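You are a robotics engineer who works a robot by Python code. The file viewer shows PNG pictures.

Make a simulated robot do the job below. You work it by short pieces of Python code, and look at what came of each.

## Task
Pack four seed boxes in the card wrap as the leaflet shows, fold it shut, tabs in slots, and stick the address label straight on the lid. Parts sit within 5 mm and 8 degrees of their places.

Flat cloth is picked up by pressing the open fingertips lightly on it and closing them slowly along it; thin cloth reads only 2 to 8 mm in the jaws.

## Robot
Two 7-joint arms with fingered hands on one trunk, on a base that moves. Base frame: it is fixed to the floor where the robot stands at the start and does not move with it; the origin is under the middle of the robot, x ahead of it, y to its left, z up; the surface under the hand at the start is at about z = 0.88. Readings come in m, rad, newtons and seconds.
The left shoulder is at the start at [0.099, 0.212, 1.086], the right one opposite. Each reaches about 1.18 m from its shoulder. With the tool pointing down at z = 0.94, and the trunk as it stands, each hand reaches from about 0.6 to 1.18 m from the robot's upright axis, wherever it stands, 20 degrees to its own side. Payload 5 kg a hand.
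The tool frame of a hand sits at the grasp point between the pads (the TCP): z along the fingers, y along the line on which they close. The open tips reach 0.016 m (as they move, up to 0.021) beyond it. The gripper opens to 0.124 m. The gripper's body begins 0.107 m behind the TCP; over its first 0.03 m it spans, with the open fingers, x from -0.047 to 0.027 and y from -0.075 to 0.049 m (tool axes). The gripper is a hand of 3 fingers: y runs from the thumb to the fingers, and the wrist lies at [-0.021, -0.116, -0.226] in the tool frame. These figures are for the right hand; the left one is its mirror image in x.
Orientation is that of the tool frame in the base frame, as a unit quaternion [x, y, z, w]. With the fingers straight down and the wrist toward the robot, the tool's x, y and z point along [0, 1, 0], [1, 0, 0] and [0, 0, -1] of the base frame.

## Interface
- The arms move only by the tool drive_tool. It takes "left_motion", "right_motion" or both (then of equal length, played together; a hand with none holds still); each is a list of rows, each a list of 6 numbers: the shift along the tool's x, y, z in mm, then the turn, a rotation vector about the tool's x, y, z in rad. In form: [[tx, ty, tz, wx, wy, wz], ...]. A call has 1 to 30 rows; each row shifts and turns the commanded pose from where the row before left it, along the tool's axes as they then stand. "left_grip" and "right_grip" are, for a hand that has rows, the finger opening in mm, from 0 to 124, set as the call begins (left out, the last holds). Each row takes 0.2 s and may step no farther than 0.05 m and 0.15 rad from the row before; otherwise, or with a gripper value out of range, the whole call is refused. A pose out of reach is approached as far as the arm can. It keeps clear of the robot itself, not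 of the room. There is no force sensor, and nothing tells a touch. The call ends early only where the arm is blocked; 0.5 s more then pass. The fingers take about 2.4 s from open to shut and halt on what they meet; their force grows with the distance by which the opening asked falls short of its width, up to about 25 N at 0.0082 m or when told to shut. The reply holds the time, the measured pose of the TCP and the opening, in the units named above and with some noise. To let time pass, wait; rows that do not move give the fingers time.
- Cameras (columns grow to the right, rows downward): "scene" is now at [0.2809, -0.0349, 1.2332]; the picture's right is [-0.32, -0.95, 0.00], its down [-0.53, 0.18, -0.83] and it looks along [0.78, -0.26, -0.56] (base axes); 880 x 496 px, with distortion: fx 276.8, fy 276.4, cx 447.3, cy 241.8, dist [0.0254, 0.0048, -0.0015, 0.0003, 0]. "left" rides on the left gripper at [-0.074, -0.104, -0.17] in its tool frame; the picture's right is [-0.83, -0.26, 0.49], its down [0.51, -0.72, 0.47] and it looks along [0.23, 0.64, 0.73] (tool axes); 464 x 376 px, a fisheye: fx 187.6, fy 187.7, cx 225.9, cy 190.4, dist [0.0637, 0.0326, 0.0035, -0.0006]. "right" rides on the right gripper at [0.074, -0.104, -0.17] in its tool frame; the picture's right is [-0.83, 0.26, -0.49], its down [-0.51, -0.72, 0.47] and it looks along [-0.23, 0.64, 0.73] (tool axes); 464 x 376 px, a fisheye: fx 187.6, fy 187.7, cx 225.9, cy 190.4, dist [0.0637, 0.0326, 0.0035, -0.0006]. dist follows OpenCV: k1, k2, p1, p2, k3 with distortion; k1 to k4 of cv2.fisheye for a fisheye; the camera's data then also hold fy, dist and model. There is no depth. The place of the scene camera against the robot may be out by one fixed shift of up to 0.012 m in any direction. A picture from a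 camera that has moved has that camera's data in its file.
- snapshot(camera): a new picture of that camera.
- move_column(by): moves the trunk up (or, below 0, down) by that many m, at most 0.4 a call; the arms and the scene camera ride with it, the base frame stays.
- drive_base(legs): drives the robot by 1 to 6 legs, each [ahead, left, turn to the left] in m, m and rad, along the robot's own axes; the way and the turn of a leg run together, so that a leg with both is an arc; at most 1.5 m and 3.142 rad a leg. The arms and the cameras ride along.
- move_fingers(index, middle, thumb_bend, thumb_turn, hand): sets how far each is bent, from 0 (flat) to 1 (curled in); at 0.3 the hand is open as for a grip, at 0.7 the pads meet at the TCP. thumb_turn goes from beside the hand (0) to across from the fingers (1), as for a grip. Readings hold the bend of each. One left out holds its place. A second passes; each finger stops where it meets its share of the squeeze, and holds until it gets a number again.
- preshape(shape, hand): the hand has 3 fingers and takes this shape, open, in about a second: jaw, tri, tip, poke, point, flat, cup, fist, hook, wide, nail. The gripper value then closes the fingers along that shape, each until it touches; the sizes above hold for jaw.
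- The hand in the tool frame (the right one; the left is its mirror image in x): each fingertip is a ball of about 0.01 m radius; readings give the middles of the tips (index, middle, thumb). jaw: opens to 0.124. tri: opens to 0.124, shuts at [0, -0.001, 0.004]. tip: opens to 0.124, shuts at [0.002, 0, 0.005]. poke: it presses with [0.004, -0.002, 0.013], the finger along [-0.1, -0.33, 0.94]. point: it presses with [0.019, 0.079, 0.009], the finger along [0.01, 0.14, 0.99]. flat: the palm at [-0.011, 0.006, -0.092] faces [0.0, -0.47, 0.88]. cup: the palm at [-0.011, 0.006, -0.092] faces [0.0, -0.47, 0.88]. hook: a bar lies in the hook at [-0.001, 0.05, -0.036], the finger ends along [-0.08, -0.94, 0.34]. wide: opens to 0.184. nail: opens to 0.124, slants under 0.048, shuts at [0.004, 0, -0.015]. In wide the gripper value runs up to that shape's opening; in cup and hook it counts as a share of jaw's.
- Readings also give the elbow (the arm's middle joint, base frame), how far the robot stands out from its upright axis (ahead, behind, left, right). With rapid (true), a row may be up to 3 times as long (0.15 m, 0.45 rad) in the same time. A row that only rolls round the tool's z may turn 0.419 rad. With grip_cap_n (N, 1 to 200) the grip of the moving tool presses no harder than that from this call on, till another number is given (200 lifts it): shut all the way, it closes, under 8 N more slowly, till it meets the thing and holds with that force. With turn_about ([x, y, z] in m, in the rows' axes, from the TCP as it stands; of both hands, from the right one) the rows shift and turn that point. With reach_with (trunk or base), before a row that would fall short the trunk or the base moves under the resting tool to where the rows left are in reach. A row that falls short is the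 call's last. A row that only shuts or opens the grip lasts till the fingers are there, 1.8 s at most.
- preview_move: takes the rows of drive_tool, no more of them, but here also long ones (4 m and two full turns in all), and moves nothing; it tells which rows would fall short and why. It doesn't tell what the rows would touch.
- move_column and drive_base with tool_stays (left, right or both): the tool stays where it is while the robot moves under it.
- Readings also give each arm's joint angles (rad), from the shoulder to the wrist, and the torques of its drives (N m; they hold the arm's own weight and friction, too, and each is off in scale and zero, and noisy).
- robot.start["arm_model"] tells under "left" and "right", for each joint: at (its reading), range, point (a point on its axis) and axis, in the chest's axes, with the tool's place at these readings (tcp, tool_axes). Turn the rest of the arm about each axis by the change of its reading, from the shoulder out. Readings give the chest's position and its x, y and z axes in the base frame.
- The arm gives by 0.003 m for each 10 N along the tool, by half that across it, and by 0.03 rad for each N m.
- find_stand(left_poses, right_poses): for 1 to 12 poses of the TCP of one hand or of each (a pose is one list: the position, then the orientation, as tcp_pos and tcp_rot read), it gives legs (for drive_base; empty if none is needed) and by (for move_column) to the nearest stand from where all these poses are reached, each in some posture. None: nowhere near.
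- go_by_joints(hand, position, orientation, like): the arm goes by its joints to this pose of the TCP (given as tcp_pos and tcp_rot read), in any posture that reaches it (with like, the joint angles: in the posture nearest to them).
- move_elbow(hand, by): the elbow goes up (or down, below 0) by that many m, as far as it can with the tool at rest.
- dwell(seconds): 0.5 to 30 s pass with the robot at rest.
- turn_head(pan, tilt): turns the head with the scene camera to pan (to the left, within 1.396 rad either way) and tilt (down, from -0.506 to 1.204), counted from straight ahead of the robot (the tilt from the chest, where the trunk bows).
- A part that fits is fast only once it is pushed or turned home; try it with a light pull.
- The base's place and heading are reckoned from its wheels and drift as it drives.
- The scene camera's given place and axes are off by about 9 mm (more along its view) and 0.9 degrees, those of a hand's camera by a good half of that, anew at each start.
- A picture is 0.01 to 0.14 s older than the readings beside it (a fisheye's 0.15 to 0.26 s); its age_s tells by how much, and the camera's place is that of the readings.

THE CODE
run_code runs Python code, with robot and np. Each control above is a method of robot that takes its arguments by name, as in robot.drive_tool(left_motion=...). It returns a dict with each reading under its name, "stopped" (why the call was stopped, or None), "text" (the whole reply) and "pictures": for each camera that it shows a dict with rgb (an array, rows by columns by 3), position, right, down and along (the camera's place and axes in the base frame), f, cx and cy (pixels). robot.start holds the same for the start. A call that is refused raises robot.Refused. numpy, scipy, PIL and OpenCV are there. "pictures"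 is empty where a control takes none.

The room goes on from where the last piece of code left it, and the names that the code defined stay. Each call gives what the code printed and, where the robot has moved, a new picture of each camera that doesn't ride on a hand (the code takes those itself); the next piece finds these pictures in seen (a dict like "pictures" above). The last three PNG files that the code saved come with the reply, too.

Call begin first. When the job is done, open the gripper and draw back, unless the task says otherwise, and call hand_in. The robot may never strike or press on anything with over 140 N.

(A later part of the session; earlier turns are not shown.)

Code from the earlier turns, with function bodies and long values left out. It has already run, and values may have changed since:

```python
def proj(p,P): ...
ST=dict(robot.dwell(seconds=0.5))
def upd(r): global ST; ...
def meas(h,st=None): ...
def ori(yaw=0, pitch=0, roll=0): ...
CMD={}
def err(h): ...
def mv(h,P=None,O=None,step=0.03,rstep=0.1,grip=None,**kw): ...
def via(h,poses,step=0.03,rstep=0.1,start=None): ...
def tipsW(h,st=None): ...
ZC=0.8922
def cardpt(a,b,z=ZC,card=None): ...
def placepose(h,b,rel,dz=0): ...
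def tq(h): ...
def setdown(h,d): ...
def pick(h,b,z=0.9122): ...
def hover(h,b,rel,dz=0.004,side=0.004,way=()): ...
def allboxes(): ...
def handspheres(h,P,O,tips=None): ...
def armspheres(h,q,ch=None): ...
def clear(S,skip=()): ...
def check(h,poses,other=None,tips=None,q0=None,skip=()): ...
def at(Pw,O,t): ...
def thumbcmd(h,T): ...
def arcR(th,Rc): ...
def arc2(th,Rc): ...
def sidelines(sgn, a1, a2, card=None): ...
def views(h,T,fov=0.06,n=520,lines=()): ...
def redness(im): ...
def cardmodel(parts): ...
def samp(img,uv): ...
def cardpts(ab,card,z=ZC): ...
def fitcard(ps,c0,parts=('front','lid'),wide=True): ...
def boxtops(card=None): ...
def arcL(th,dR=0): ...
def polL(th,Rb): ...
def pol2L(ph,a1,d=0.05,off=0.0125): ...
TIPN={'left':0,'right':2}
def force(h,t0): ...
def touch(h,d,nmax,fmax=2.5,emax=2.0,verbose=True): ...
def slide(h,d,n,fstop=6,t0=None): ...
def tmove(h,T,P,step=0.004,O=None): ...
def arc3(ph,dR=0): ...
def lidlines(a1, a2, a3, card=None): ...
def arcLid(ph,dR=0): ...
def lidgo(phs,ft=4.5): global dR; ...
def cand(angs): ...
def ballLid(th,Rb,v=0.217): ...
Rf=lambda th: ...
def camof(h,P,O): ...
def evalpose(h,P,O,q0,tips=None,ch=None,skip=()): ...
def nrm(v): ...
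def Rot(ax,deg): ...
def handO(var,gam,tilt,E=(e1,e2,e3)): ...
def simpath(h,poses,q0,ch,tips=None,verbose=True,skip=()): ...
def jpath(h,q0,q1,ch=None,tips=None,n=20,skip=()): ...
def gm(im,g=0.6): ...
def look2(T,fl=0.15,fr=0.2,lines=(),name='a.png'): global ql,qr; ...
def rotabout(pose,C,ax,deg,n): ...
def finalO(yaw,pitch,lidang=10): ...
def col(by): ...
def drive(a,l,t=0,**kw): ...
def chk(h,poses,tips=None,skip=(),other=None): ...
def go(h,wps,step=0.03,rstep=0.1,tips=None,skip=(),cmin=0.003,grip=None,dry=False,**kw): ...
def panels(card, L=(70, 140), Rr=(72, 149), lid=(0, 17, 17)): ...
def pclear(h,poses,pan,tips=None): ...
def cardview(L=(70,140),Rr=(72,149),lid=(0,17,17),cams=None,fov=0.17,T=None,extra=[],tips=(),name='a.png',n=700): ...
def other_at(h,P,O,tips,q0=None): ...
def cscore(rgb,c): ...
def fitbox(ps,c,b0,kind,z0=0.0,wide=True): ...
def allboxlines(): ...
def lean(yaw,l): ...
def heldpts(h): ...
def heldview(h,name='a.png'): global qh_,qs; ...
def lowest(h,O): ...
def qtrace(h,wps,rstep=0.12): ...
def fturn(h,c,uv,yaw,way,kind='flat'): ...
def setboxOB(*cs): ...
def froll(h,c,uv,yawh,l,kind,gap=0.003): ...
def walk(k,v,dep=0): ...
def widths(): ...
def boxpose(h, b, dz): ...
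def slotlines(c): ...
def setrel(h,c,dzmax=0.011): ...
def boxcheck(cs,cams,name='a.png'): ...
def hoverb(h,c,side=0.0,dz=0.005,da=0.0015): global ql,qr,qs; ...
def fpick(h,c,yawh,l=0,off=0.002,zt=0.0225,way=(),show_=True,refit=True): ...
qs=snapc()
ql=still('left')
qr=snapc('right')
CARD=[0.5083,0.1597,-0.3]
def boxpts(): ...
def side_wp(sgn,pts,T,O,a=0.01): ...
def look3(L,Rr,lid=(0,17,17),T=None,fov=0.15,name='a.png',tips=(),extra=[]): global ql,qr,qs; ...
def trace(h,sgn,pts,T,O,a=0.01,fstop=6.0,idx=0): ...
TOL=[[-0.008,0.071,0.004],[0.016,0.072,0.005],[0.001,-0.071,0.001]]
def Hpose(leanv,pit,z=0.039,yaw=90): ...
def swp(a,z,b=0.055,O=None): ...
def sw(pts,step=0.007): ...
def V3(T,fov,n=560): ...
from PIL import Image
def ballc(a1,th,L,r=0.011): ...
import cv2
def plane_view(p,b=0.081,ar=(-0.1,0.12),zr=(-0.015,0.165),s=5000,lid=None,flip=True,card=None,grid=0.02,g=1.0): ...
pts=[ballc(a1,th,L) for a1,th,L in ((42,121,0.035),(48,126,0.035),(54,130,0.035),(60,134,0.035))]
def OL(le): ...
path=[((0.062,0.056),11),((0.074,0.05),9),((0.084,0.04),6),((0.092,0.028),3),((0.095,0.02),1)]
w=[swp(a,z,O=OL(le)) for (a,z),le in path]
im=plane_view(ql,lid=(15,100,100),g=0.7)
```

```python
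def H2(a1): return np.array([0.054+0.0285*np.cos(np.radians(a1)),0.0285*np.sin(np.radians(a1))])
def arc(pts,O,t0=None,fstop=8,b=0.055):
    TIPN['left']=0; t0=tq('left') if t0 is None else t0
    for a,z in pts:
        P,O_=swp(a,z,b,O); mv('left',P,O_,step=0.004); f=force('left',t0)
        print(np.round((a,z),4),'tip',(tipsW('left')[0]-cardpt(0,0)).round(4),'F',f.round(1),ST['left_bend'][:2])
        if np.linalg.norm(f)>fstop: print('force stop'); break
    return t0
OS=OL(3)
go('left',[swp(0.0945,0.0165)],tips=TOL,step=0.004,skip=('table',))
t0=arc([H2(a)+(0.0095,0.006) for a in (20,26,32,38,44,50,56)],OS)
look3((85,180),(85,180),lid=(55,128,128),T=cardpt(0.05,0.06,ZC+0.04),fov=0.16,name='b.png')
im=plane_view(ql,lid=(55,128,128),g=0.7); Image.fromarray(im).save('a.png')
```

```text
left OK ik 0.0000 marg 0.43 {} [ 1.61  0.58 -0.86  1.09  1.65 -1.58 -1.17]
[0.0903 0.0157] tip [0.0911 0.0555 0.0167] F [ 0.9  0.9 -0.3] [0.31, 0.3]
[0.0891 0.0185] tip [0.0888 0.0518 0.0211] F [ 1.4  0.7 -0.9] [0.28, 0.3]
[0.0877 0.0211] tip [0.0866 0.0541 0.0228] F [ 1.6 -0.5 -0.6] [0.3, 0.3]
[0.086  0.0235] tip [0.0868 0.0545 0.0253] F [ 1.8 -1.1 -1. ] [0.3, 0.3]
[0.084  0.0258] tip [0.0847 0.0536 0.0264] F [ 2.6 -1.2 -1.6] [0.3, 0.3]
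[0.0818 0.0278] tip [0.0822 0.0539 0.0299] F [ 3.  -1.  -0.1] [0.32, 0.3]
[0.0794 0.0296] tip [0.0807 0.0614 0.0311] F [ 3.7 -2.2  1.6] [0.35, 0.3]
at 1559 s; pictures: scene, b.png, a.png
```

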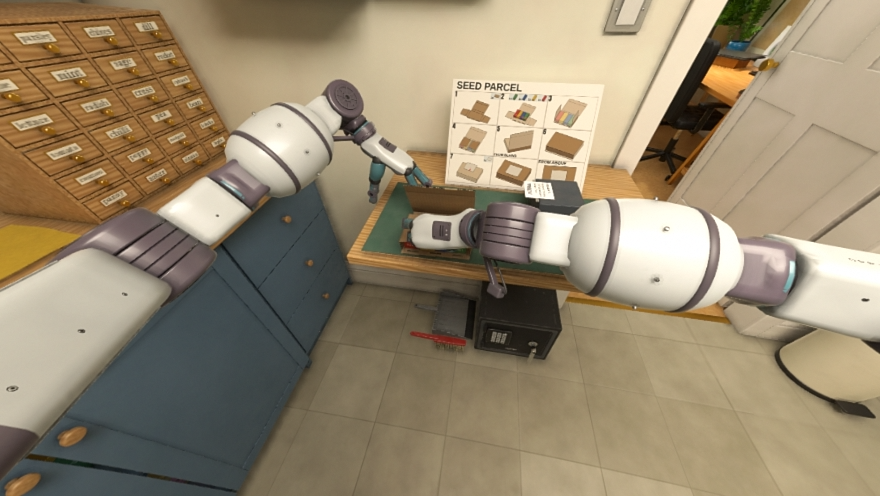

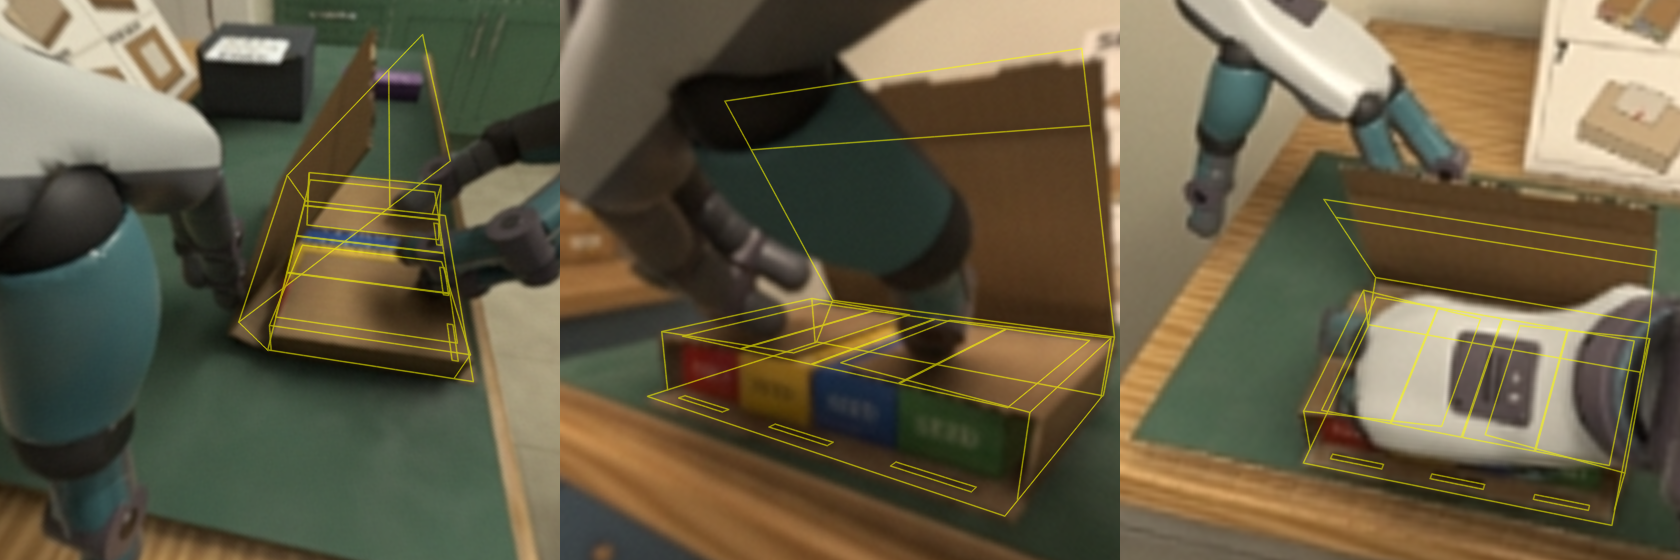

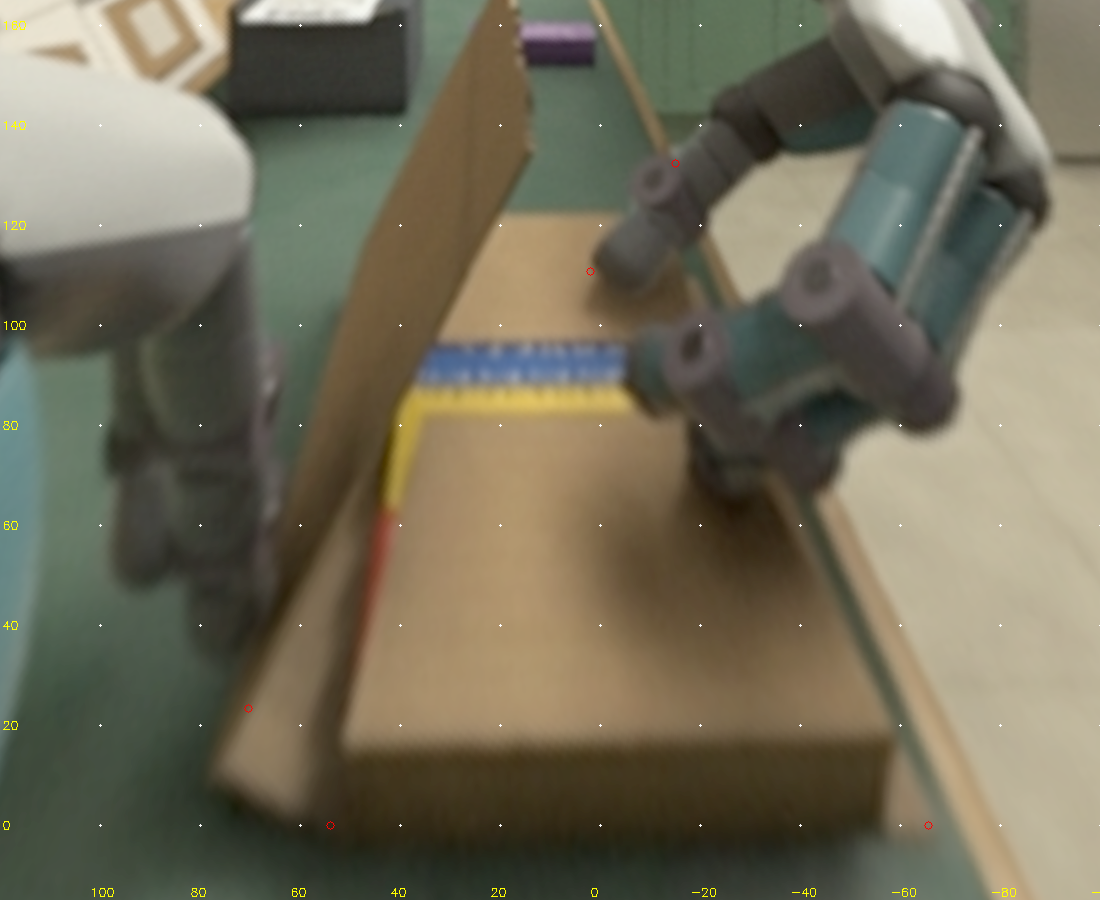

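```python
def OLy(yaw,le,pit=0): return Rot([0,1,0],le)@ori(yaw,pit)
w=[swp(0.088,0.026,0.056,OLy(-90,3)),swp(0.092,0.022,0.058,OLy(-80,2)),swp(0.093,0.019,0.060,OLy(-65,0)),swp(0.093,0.017,0.062,OLy(-50,-2))]
pclear('left',w[-1:],panels(CARD,(85,180),(85,180),(22,105,105)),TOL)
go('left',w,tips=TOL,step=0.006,rstep=0.06,skip=('table',))
OS=OLy(-50,-2)
print(tipsW('left')-cardpt(0,0),ST['left_bend'],err('right'))
look3((85,180),(85,180),lid=(22,105,105),T=cardpt(0.05,0.06,ZC+0.04),fov=0.16,name='b.png')
im=plane_view(ql,lid=(22,105,105),g=0.7); Image.fromarray(im).save('a.png')
```

```text
panels {'back': 0.003, 'lid': -0.001, 'front': -0.001}
left OK ik 0.0001 marg 0.42 {} [ 1.41  0.83 -0.82  1.65  1.31 -1.17 -0.28]
[[0.09089869 0.05966495 0.0180844 ]
 [0.11048966 0.07695144 0.0178171 ]
 [0.00563221 0.17634471 0.01636341]] [0.3, 0.3, 0.34, 0.97] (array([-2. ,  1.9,  4.9]), array([ 0.64, -0.33,  0.16]))
at 1565 s; pictures: scene, b.png, a.png
```

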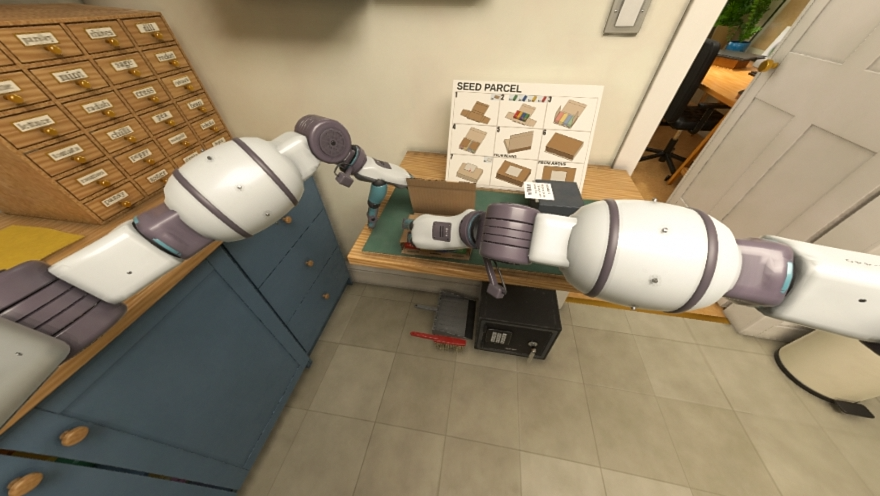

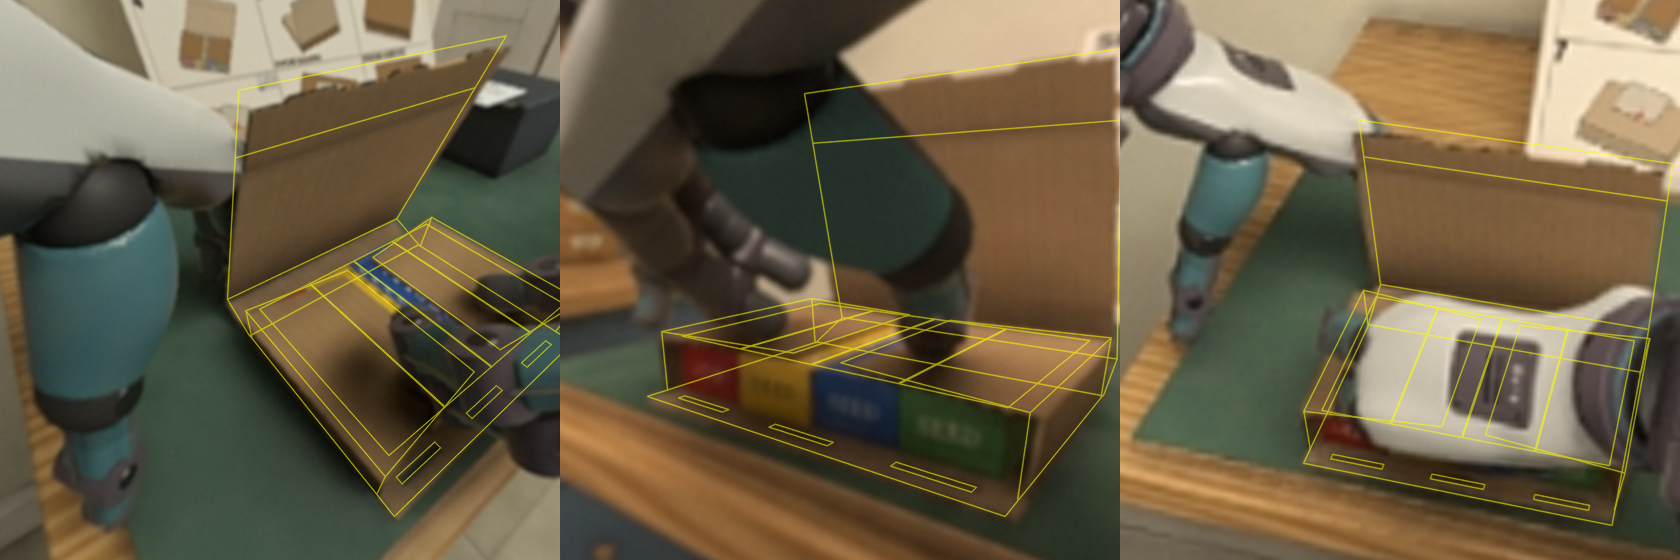

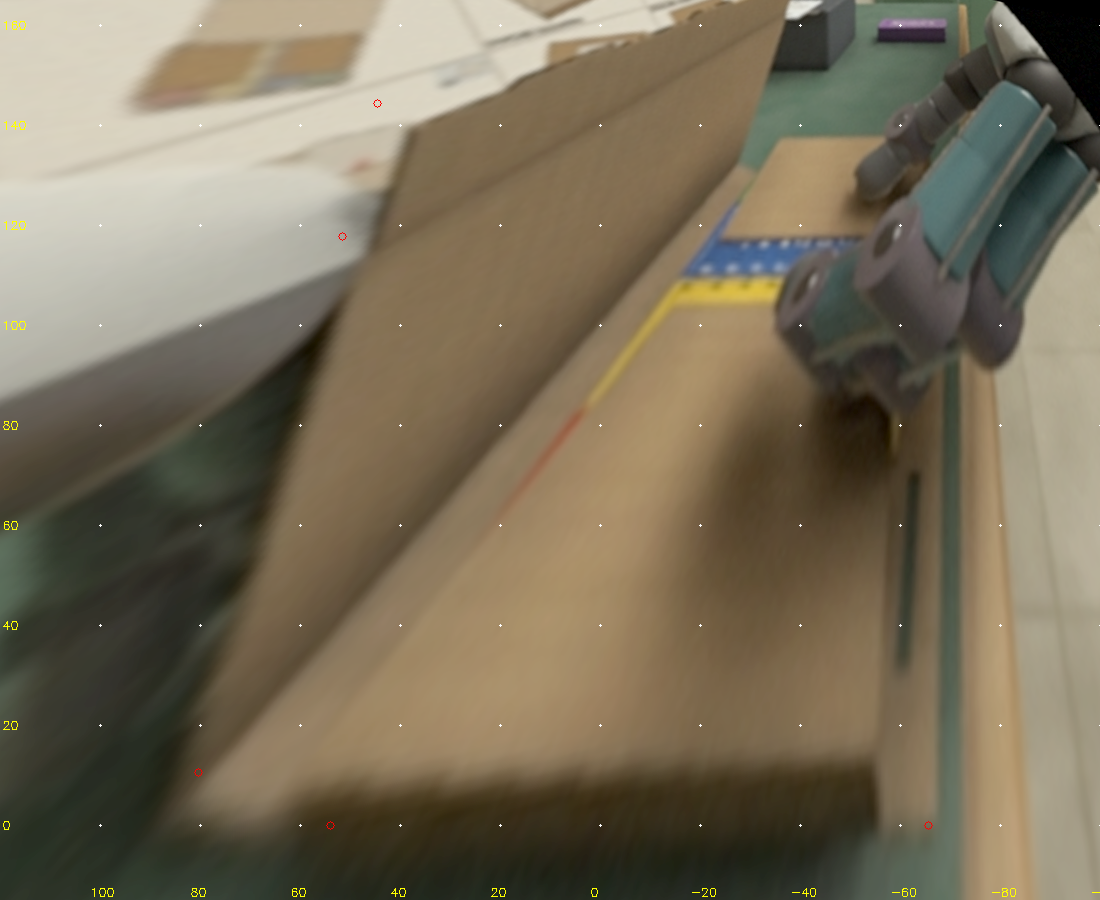

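```python
t0=arc([(0.093,0.0145),(0.0915,0.0145),(0.090,0.0145),(0.0885,0.015)]+[H2(a)+(0.0085,0.003) for a in (30,36,42,48,54)],OS,b=0.062,fstop=7)
look3((85,180),(85,180),lid=(54,126,126),T=cardpt(0.05,0.06,ZC+0.04),fov=0.16,name='b.png')
im=plane_view(ql,lid=(54,126,126),g=0.7); Image.fromarray(im).save('a.png')
print(err('right'))
```

```text
[0.093  0.0145] tip [0.0908 0.0599 0.0148] F [-0.4  0.3  0.5] [0.3, 0.3]
[0.0915 0.0145] tip [0.0894 0.0582 0.0155] F [-0.2  0.3  0. ] [0.3, 0.3]
[0.09   0.0145] tip [0.0886 0.0595 0.0144] F [-0.1  0.3 -0. ] [0.3, 0.3]
[0.0885 0.015 ] tip [0.0877 0.0598 0.0161] F [0.1 0.5 0.4] [0.3, 0.3]
[0.0872 0.0172] tip [0.0873 0.0608 0.0185] F [ 1.3 -0.2 -0.6] [0.31, 0.3]
[0.0856 0.0198] tip [0.083  0.0664 0.019 ] F [ 3.7 -1.4  0.5] [0.34, 0.3]
[0.0837 0.0221] tip [0.079  0.0679 0.0225] F [ 5.6 -1.   0.7] [0.35, 0.3]
[0.0816 0.0242] tip [0.0769 0.0711 0.0236] F [ 6.2 -0.1  2. ] [0.35, 0.3]
[0.0793 0.0261] tip [0.0754 0.0712 0.0265] F [5.  0.6 1.8] [0.36, 0.3]
(array([-2.2,  1.3,  4.8]), array([ 0.77, -0.16,  0.37]))
at 1574 s; pictures: scene, b.png, a.png
```

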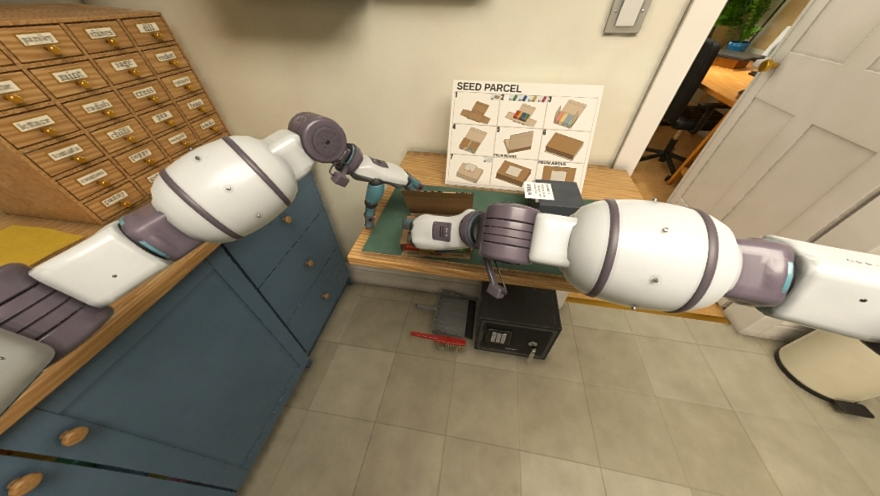

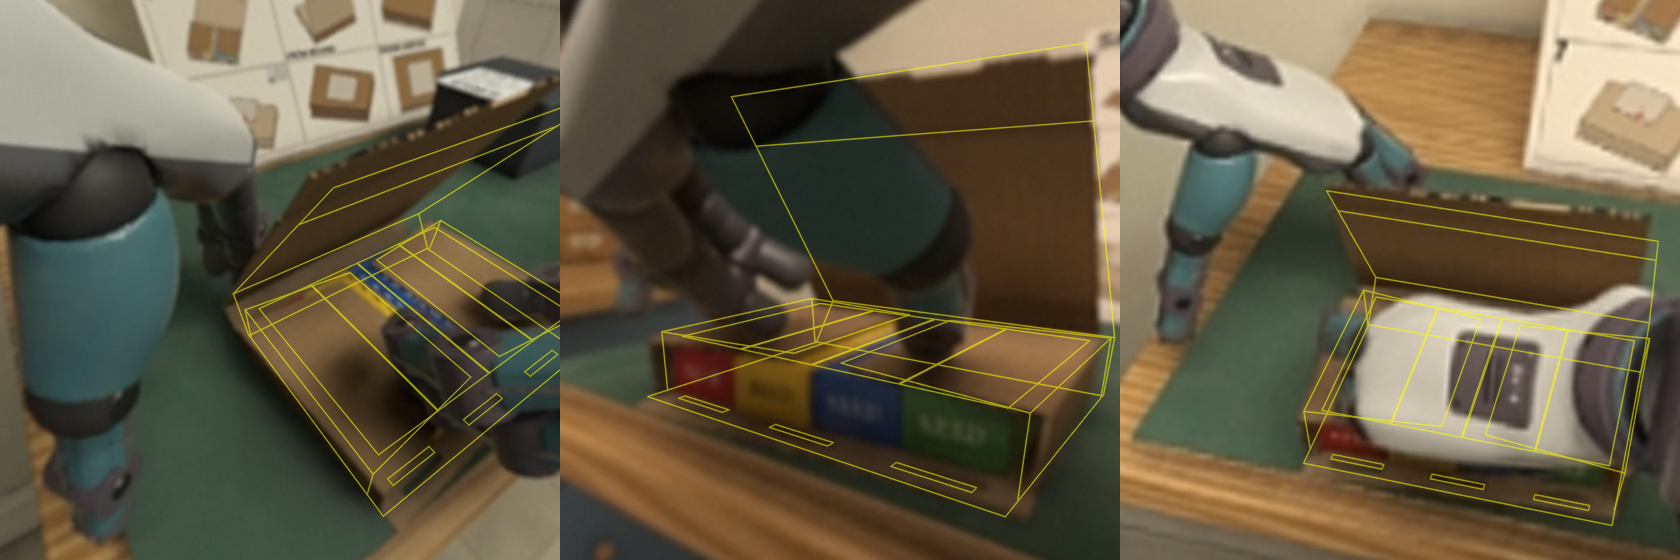

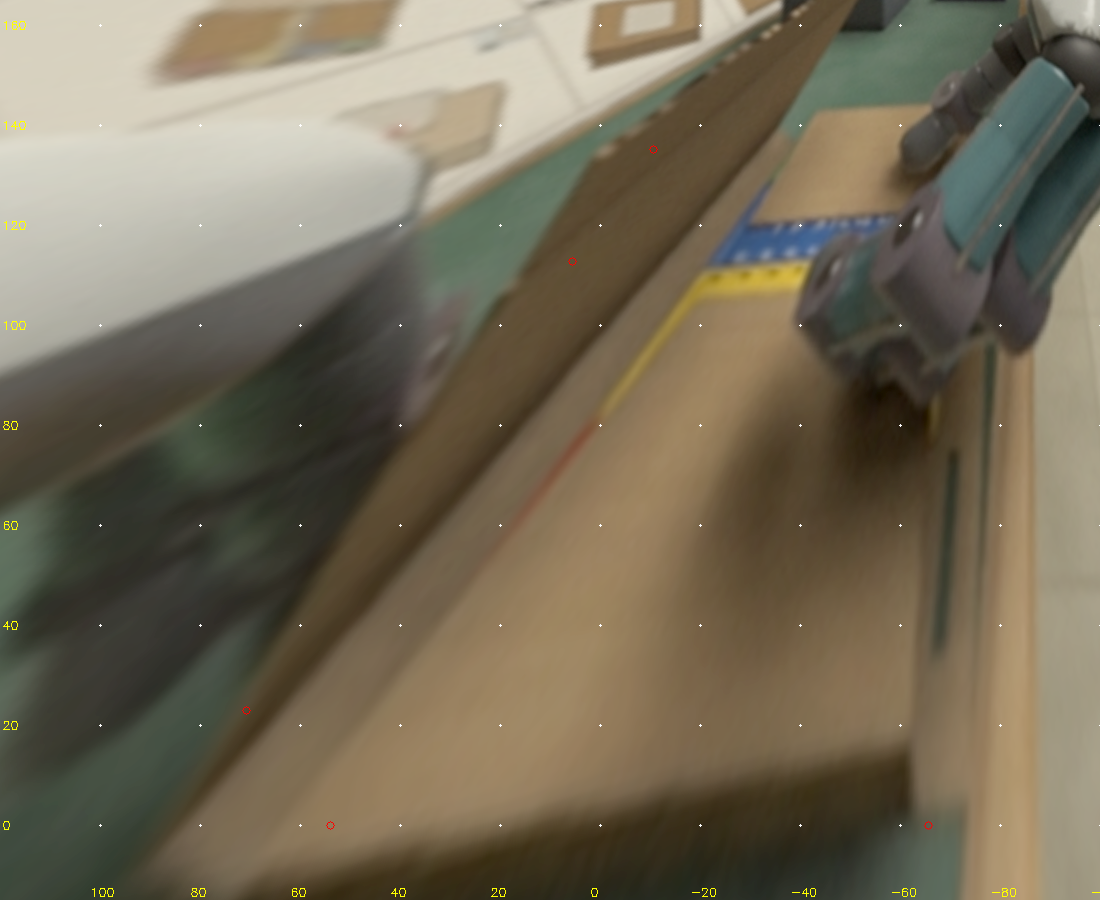

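```python
w=[swp(0.088,0.024,0.062),swp(0.098,0.026,0.062),swp(0.112,0.03,0.064),swp(0.125,0.04,0.075),swp(0.135,0.055,0.11),swp(0.13,0.09,0.14)]
go('left',w,tips=TOL,step=0.008,skip=('table',))
print(tipsW('left')-cardpt(0,0),ST['left_bend'],err('right'),tipsW('right')-cardpt(0,0))
look3((85,180),(85,180),lid=(8,80,80),T=cardpt(0.03,0.0,ZC+0.04),fov=0.2,name='a.png')
```

```text
left OK ik 0.0001 marg 0.74 {} [ 1.52  0.85 -0.78  1.5   1.43 -1.27 -0.43]
[[0.12924279 0.13968883 0.09191128]
 [0.14944473 0.15499509 0.09157948]
 [0.04501505 0.25484143 0.09040891]] [0.31, 0.3, 0.34, 0.97] (array([-2.1,  1.1,  4.5]), array([ 0.62, -0.23,  0.16])) [[-0.03659255  0.03700825  0.03850502]
 [-0.02121715  0.03538559  0.05639955]
 [-0.02695392 -0.03448254  0.04014953]]
at 1581 s; pictures: scene, a.png
```

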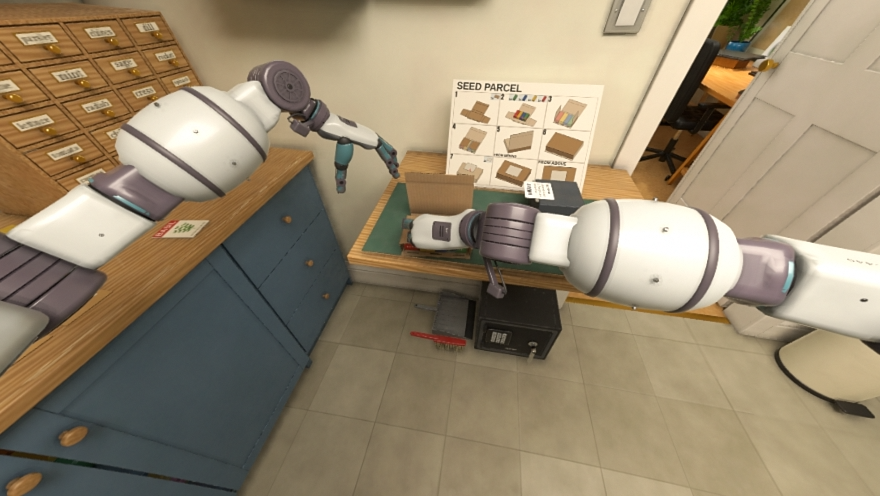

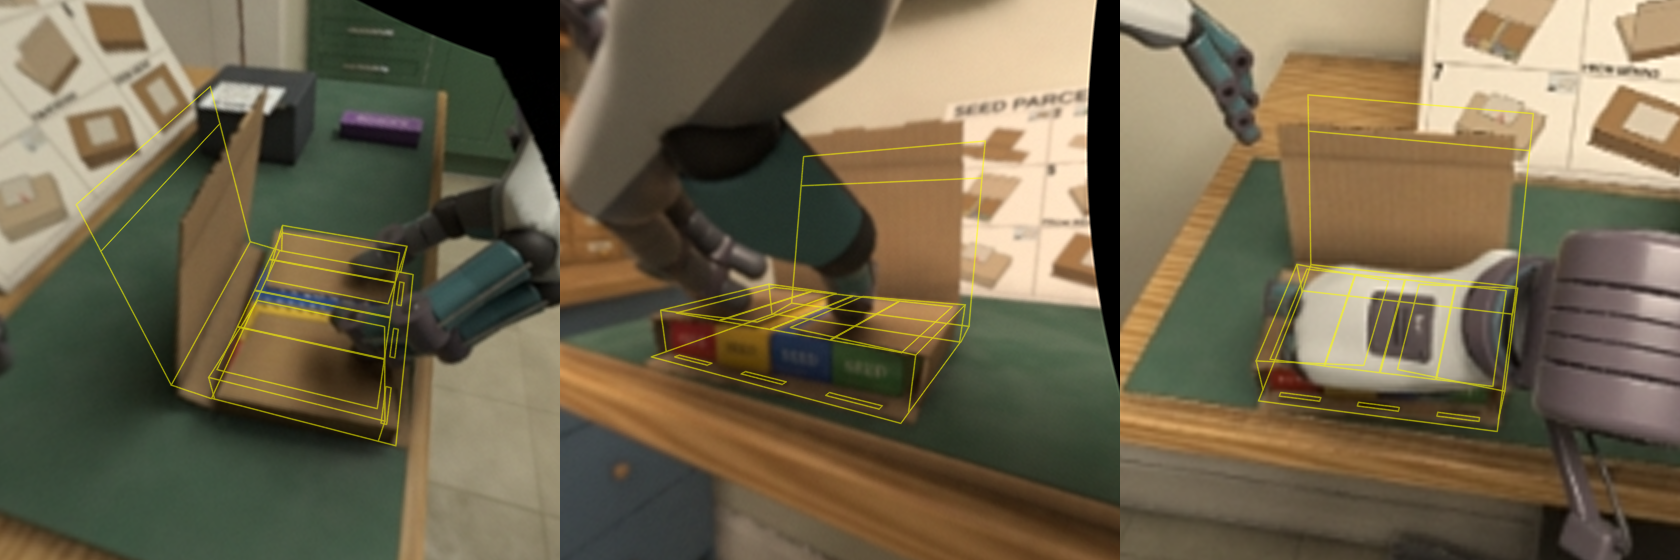

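```python
for ps in ([qr],[qs],[ql],[qr,qs,ql]):
    print(fitcard(ps,CARD,parts=('front',),wide=True))
C0=list(CARD)
CARD=fitcard([qr,qs,ql],CARD,parts=('front',),wide=True)
cardview(cams=(ql,qr,qs),L=(85,180),Rr=(85,180),lid=(17,99,99),n=600,T=cardpt(0.0,0.0,ZC+0.04),fov=0.2,extra=boxtops())
im=plane_view(ql,lid=(17,99,99),g=0.7); Image.fromarray(im).save('b.png')
```

```text
[0.5055, 0.1598, 3.9436]
[0.5081, 0.163, 3.575]
[0.511, 0.1576, -0.1713]
[0.5071, 0.1611, 3.8189]
at 1581 s; pictures: a.png, b.png
```

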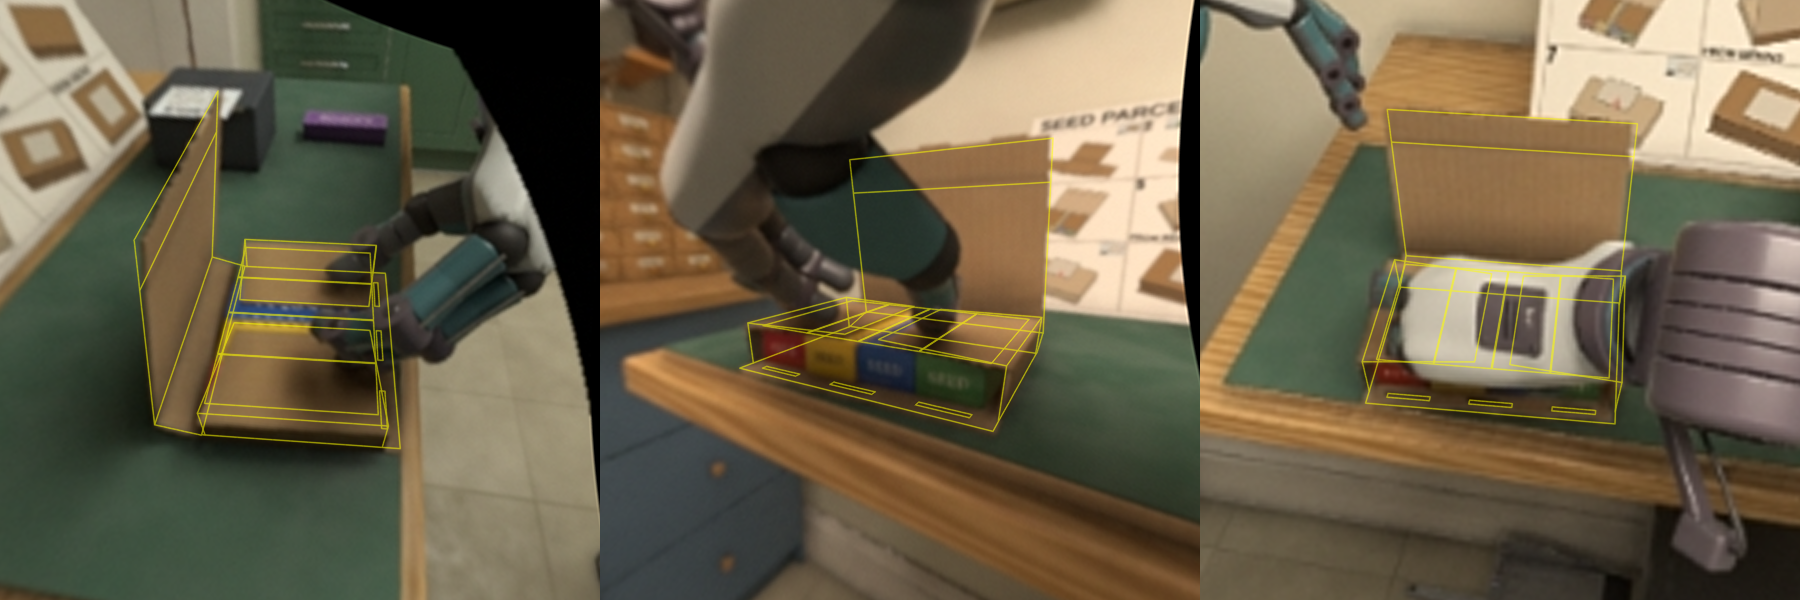

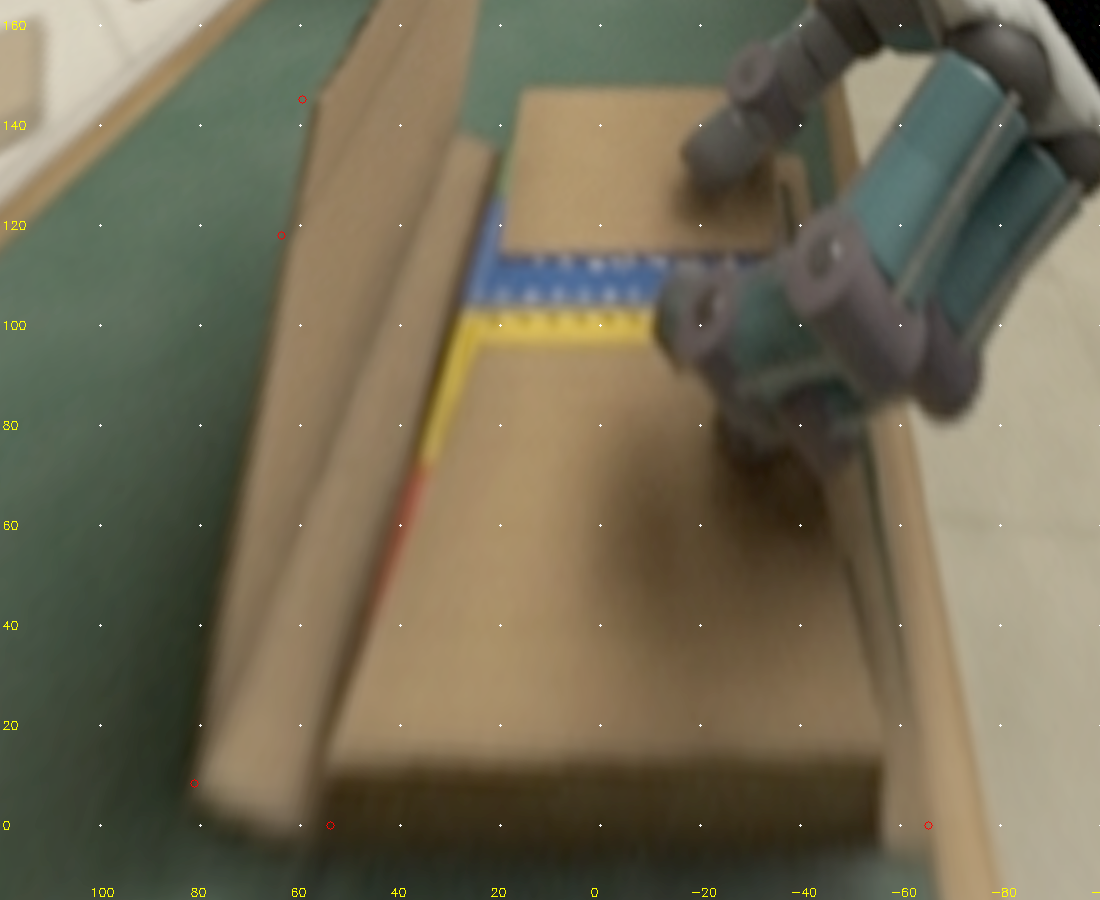

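```python
P0,O_0=CMD['right']; t0=tq('right'); TIPN['right']=0
mv('right',P0+[0,0,-0.001]); print(force('right',t0).round(1),err('right'),ST['right_bend'])
P0,O_0=CMD['right']; c=cardpt(0,0)
w=[]
for s in np.linspace(0,1,7)[1:]:
    Rz=Rot([0,0,1],-3.8*s); w.append((c+Rz@(P0-c)+s*np.array([0.016,-0.008,0]),Rz@O_0))
go('right',w,tips=ST['right_fingertips'],step=0.004,skip=('table',))
print(err('right'),ST['right_bend'])
CARD=[CARD[0]+0.015,CARD[1]-0.008,0.3]
look3((85,180),(85,180),lid=(19,100,100),T=cardpt(0.02,0.0,ZC+0.04),fov=0.2,name='a.png')
for ps in ([qr],[qs],[qr,qs,ql]):
    print(fitcard(ps,CARD,parts=('front',),wide=True))
```

```text
[-0.4  0.5  0.8] (array([-2.5,  1.1,  5.7]), array([ 0.62, -0.23,  0.16])) [0.54, 0.54, 0.55, 1.0]
right OK ik 0.0001 marg 0.48 {} [ 1.77  0.62 -1.56  2.02  0.45 -0.71 -0.05]
(array([-2.3,  1.5,  5.4]), array([ 0.55, -0.02,  0.26])) [0.53, 0.54, 0.55, 1.0]
[0.5189, 0.1591, 2.417]
[0.5163, 0.154, -5.0508]
[0.5191, 0.1616, 3.3768]
at 1586 s; pictures: scene, a.png
```

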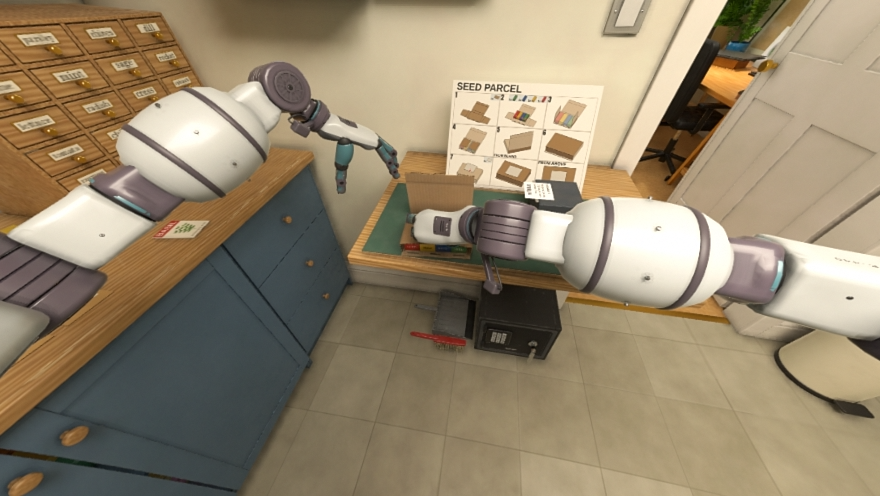

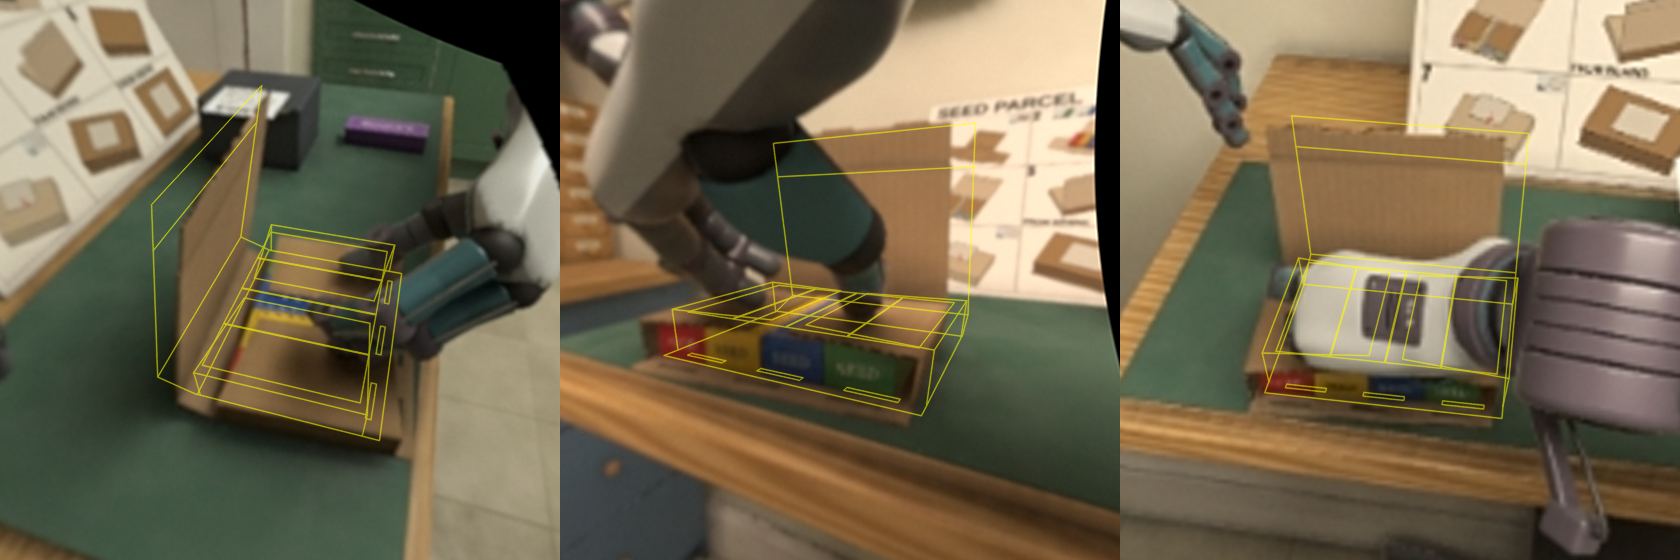

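```python
CARD=[0.5071,0.1611,3.8]
c=cardpt(0,0); Rz=Rot([0,0,1],3.0)
PHn=c+Rz@(P0-c)+[0.001,0.0005,0]; OHn=Rz@O_0
go('right',[(P0,O_0),(PHn,OHn)],tips=ST['right_fingertips'],step=0.005,skip=('table',))
def tocard(X):
    t=np.radians(CARD[2]); d=np.asarray(X)-cardpt(0,0); Rm=np.array([[np.cos(t),np.sin(t),0],[-np.sin(t),np.cos(t),0],[0,0,1]]); return (d@Rm.T).round(4)
print(tocard(tipsW('right')),err('right'))
def OLc(yaw,le,pit=0): return Rot([0,0,1],CARD[2])@Rot([0,1,0],le)@ori(yaw,pit)
for yaw,le,pit in ((-90,16,0),(-90,22,0),(-90,22,10),(-80,22,0),(-90,28,0),(-90,28,10),(-80,28,10),(-70,28,10),(-90,16,-8),(-90,24,-8)):
    O=OLc(yaw,le,pit); print(yaw,le,pit,end=' ')
    P,_=swp(0.095,0.022,0.02,O)
    go('left',[swp(0.13,0.09,0.14,O),swp(0.115,0.04,0.02,O),swp(0.095,0.022,0.02,O),swp(0.062,0.028,0.02,O)],tips=TOL,skip=('table',),dry=True)
    print('     ',tocard(P+np.array(TOL)@O.T)[:,2])
```

```text
right OK ik 0.0001 marg 0.47 {} [ 1.82  0.65 -1.63  2.03  0.53 -0.59 -0.13]
[[-0.0334  0.032   0.0388]
 [-0.0166  0.0334  0.0567]
 [-0.0222 -0.0359  0.0416]] (array([-0.2, -0.1,  5.8]), array([ 0.59, -0.22, -0.06]))
-90 16 0 left OK ik 0.0001 marg 0.15 {} [ 1.6   0.55 -0.86  1.09  1.71 -1.68 -0.95]
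      [0.022  0.0144 0.0224]
-90 22 0 left REFUSED ik 0.0587 marg 0.00 {} [ 1.9   0.14 -0.96  0.03  1.63 -1.91 -1.43]
      [0.022  0.0121 0.0214]
-90 22 10 left OK ik 0.0002 marg 0.09 {} [ 1.54  0.54 -0.78  1.    1.83 -1.68 -0.97]
      [ 0.022   0.0123 -0.0015]
-80 22 0 left OK ik 0.0001 marg 0.17 {} [ 1.59  0.57 -0.86  1.13  1.7  -1.66 -0.74]
      [0.022  0.0122 0.0307]
-90 28 0 left REFUSED ik 0.0418 marg 0.00 {} [ 1.89  0.14 -0.82  0.03  1.5  -1.96 -1.37]
      [0.022  0.0098 0.0204]
-90 28 10 left REFUSED ik 0.0484 marg 0.00 {} [ 1.85  0.18 -0.73  0.03  1.58 -1.94 -1.38]
      [ 0.022   0.01   -0.0014]
-80 28 10 left OK ik 0.0002 marg 0.16 {} [ 1.52  0.58 -0.79  1.1   1.81 -1.63 -0.73]
      [0.022  0.0101 0.0101]
-70 28 10 left OK ik 0.0000 marg 0.29 {} [ 1.49  0.65 -0.8   1.26  1.75 -1.52 -0.52]
      [0.022  0.0105 0.0214]
-90 16 -8 left OK ik 0.0001 marg 0.12 {} [ 1.66  0.52 -0.92  1.08  1.63 -1.74 -0.93]
      [0.022  0.0143 0.0414]
-90 24 -8 left REFUSED ik 0.0488 marg 0.00 {} [ 1.93  0.1  -0.94  0.03  1.48 -1.94 -1.4 ]
      [0.022  0.0112 0.0391]
at 1590 s; pictures: scene
```

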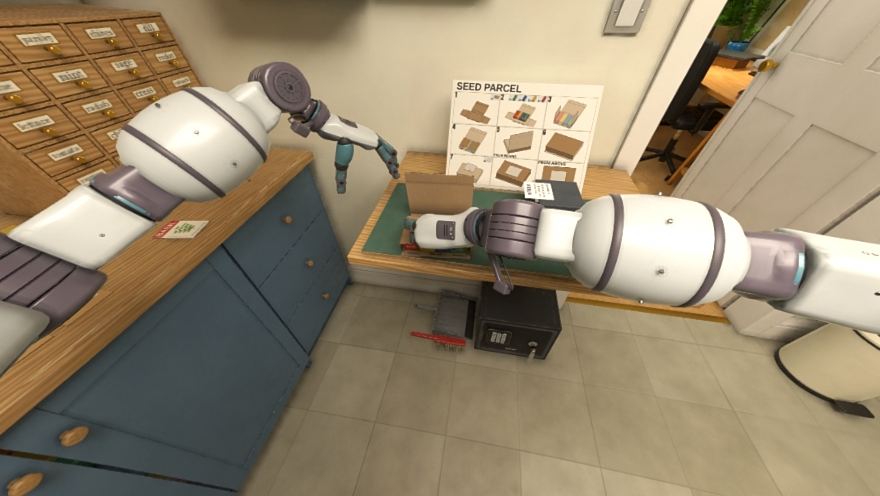

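```python
r=robot.move_fingers(middle=0.08,hand='left'); upd(r)
print(ST['left_bend'],ST['left_fingertips'])
OS=OLc(-70,28,5)
P,_=swp(0.1,0.0145,0.02); print(tocard(P+np.array(ST['left_fingertips'])@OS.T))
```

```text
[0.31, 0.13, 0.18, 0.98] [[-0.0087, 0.0706, 0.004], [0.0149, 0.1085, -0.0082], [0.0, -0.0718, 0.0022]]
[[ 0.0993  0.0201  0.0148]
 [ 0.1372 -0.0063  0.0122]
 [ 0.0586  0.1566  0.0244]]
at 1593 s; pictures: scene
```

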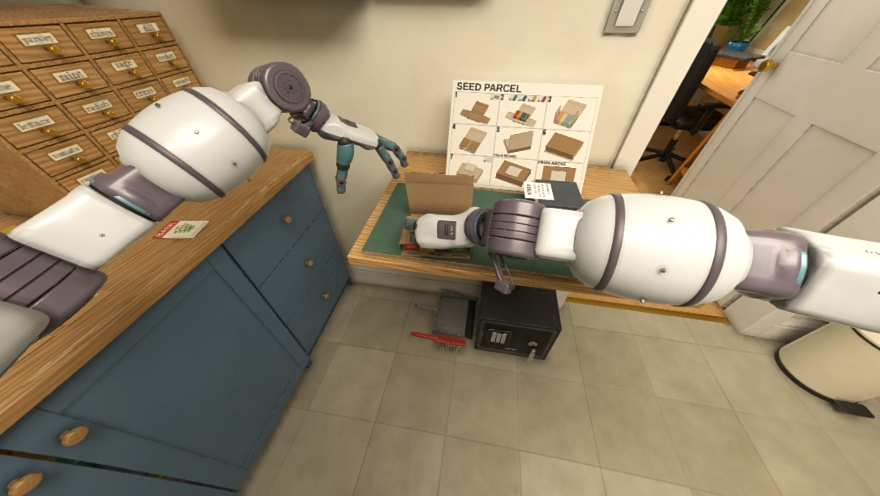

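```python
r=robot.move_fingers(middle=0.0,hand='left'); upd(r); upd(robot.dwell(seconds=0.6))
print(ST['left_bend'],ST['left_fingertips'])
OS=OLc(-72,27,7); TM=[list(t) for t in ST['left_fingertips']]
P,_=swp(0.1,0.0145,0.02); print(tocard(P+np.array(TM)@OS.T))
w=[swp(0.135,0.09,0.13,OLc(-60,10,3)),swp(0.13,0.075,0.10),swp(0.125,0.05,0.025),swp(0.112,0.024,0.02)]
pclear('left',via('left',w,0.01,0.05),panels(CARD,(85,180),(85,180),(19,100,100)),TM)
go('left',w,tips=TM,skip=('table',),step=0.02)
print(tocard(tipsW('left')),ST['left_bend'],err('left'))
look3((85,180),(85,180),lid=(19,100,100),T=cardpt(0.07,0.02,ZC+0.03),fov=0.16,name='a.png')
```

```text
[0.31, 0.0, 0.18, 1.0] [[-0.0087, 0.0706, 0.004], [0.0153, 0.1303, -0.0249], [0.0, -0.0718, 0.0022]]
[[ 0.0993  0.0202  0.0148]
 [ 0.1513 -0.0254  0.0287]
 [ 0.0606  0.1575  0.017 ]]
  panels {'back': 0.023, 'lid': 0.022}
left OK ik 0.0000 marg 0.29 {} [ 1.61  0.53 -0.84  0.98  1.71 -1.6  -0.68]
[[ 0.1105  0.0206  0.025 ]
 [ 0.1621 -0.0253  0.039 ]
 [ 0.0726  0.1581  0.0275]] [0.31, 0.0, 0.18, 1.0] (array([-0.4,  0.5,  0.9]), array([ 0.17, -0.19, -0.34]))
at 1598 s; pictures: scene, a.png
```

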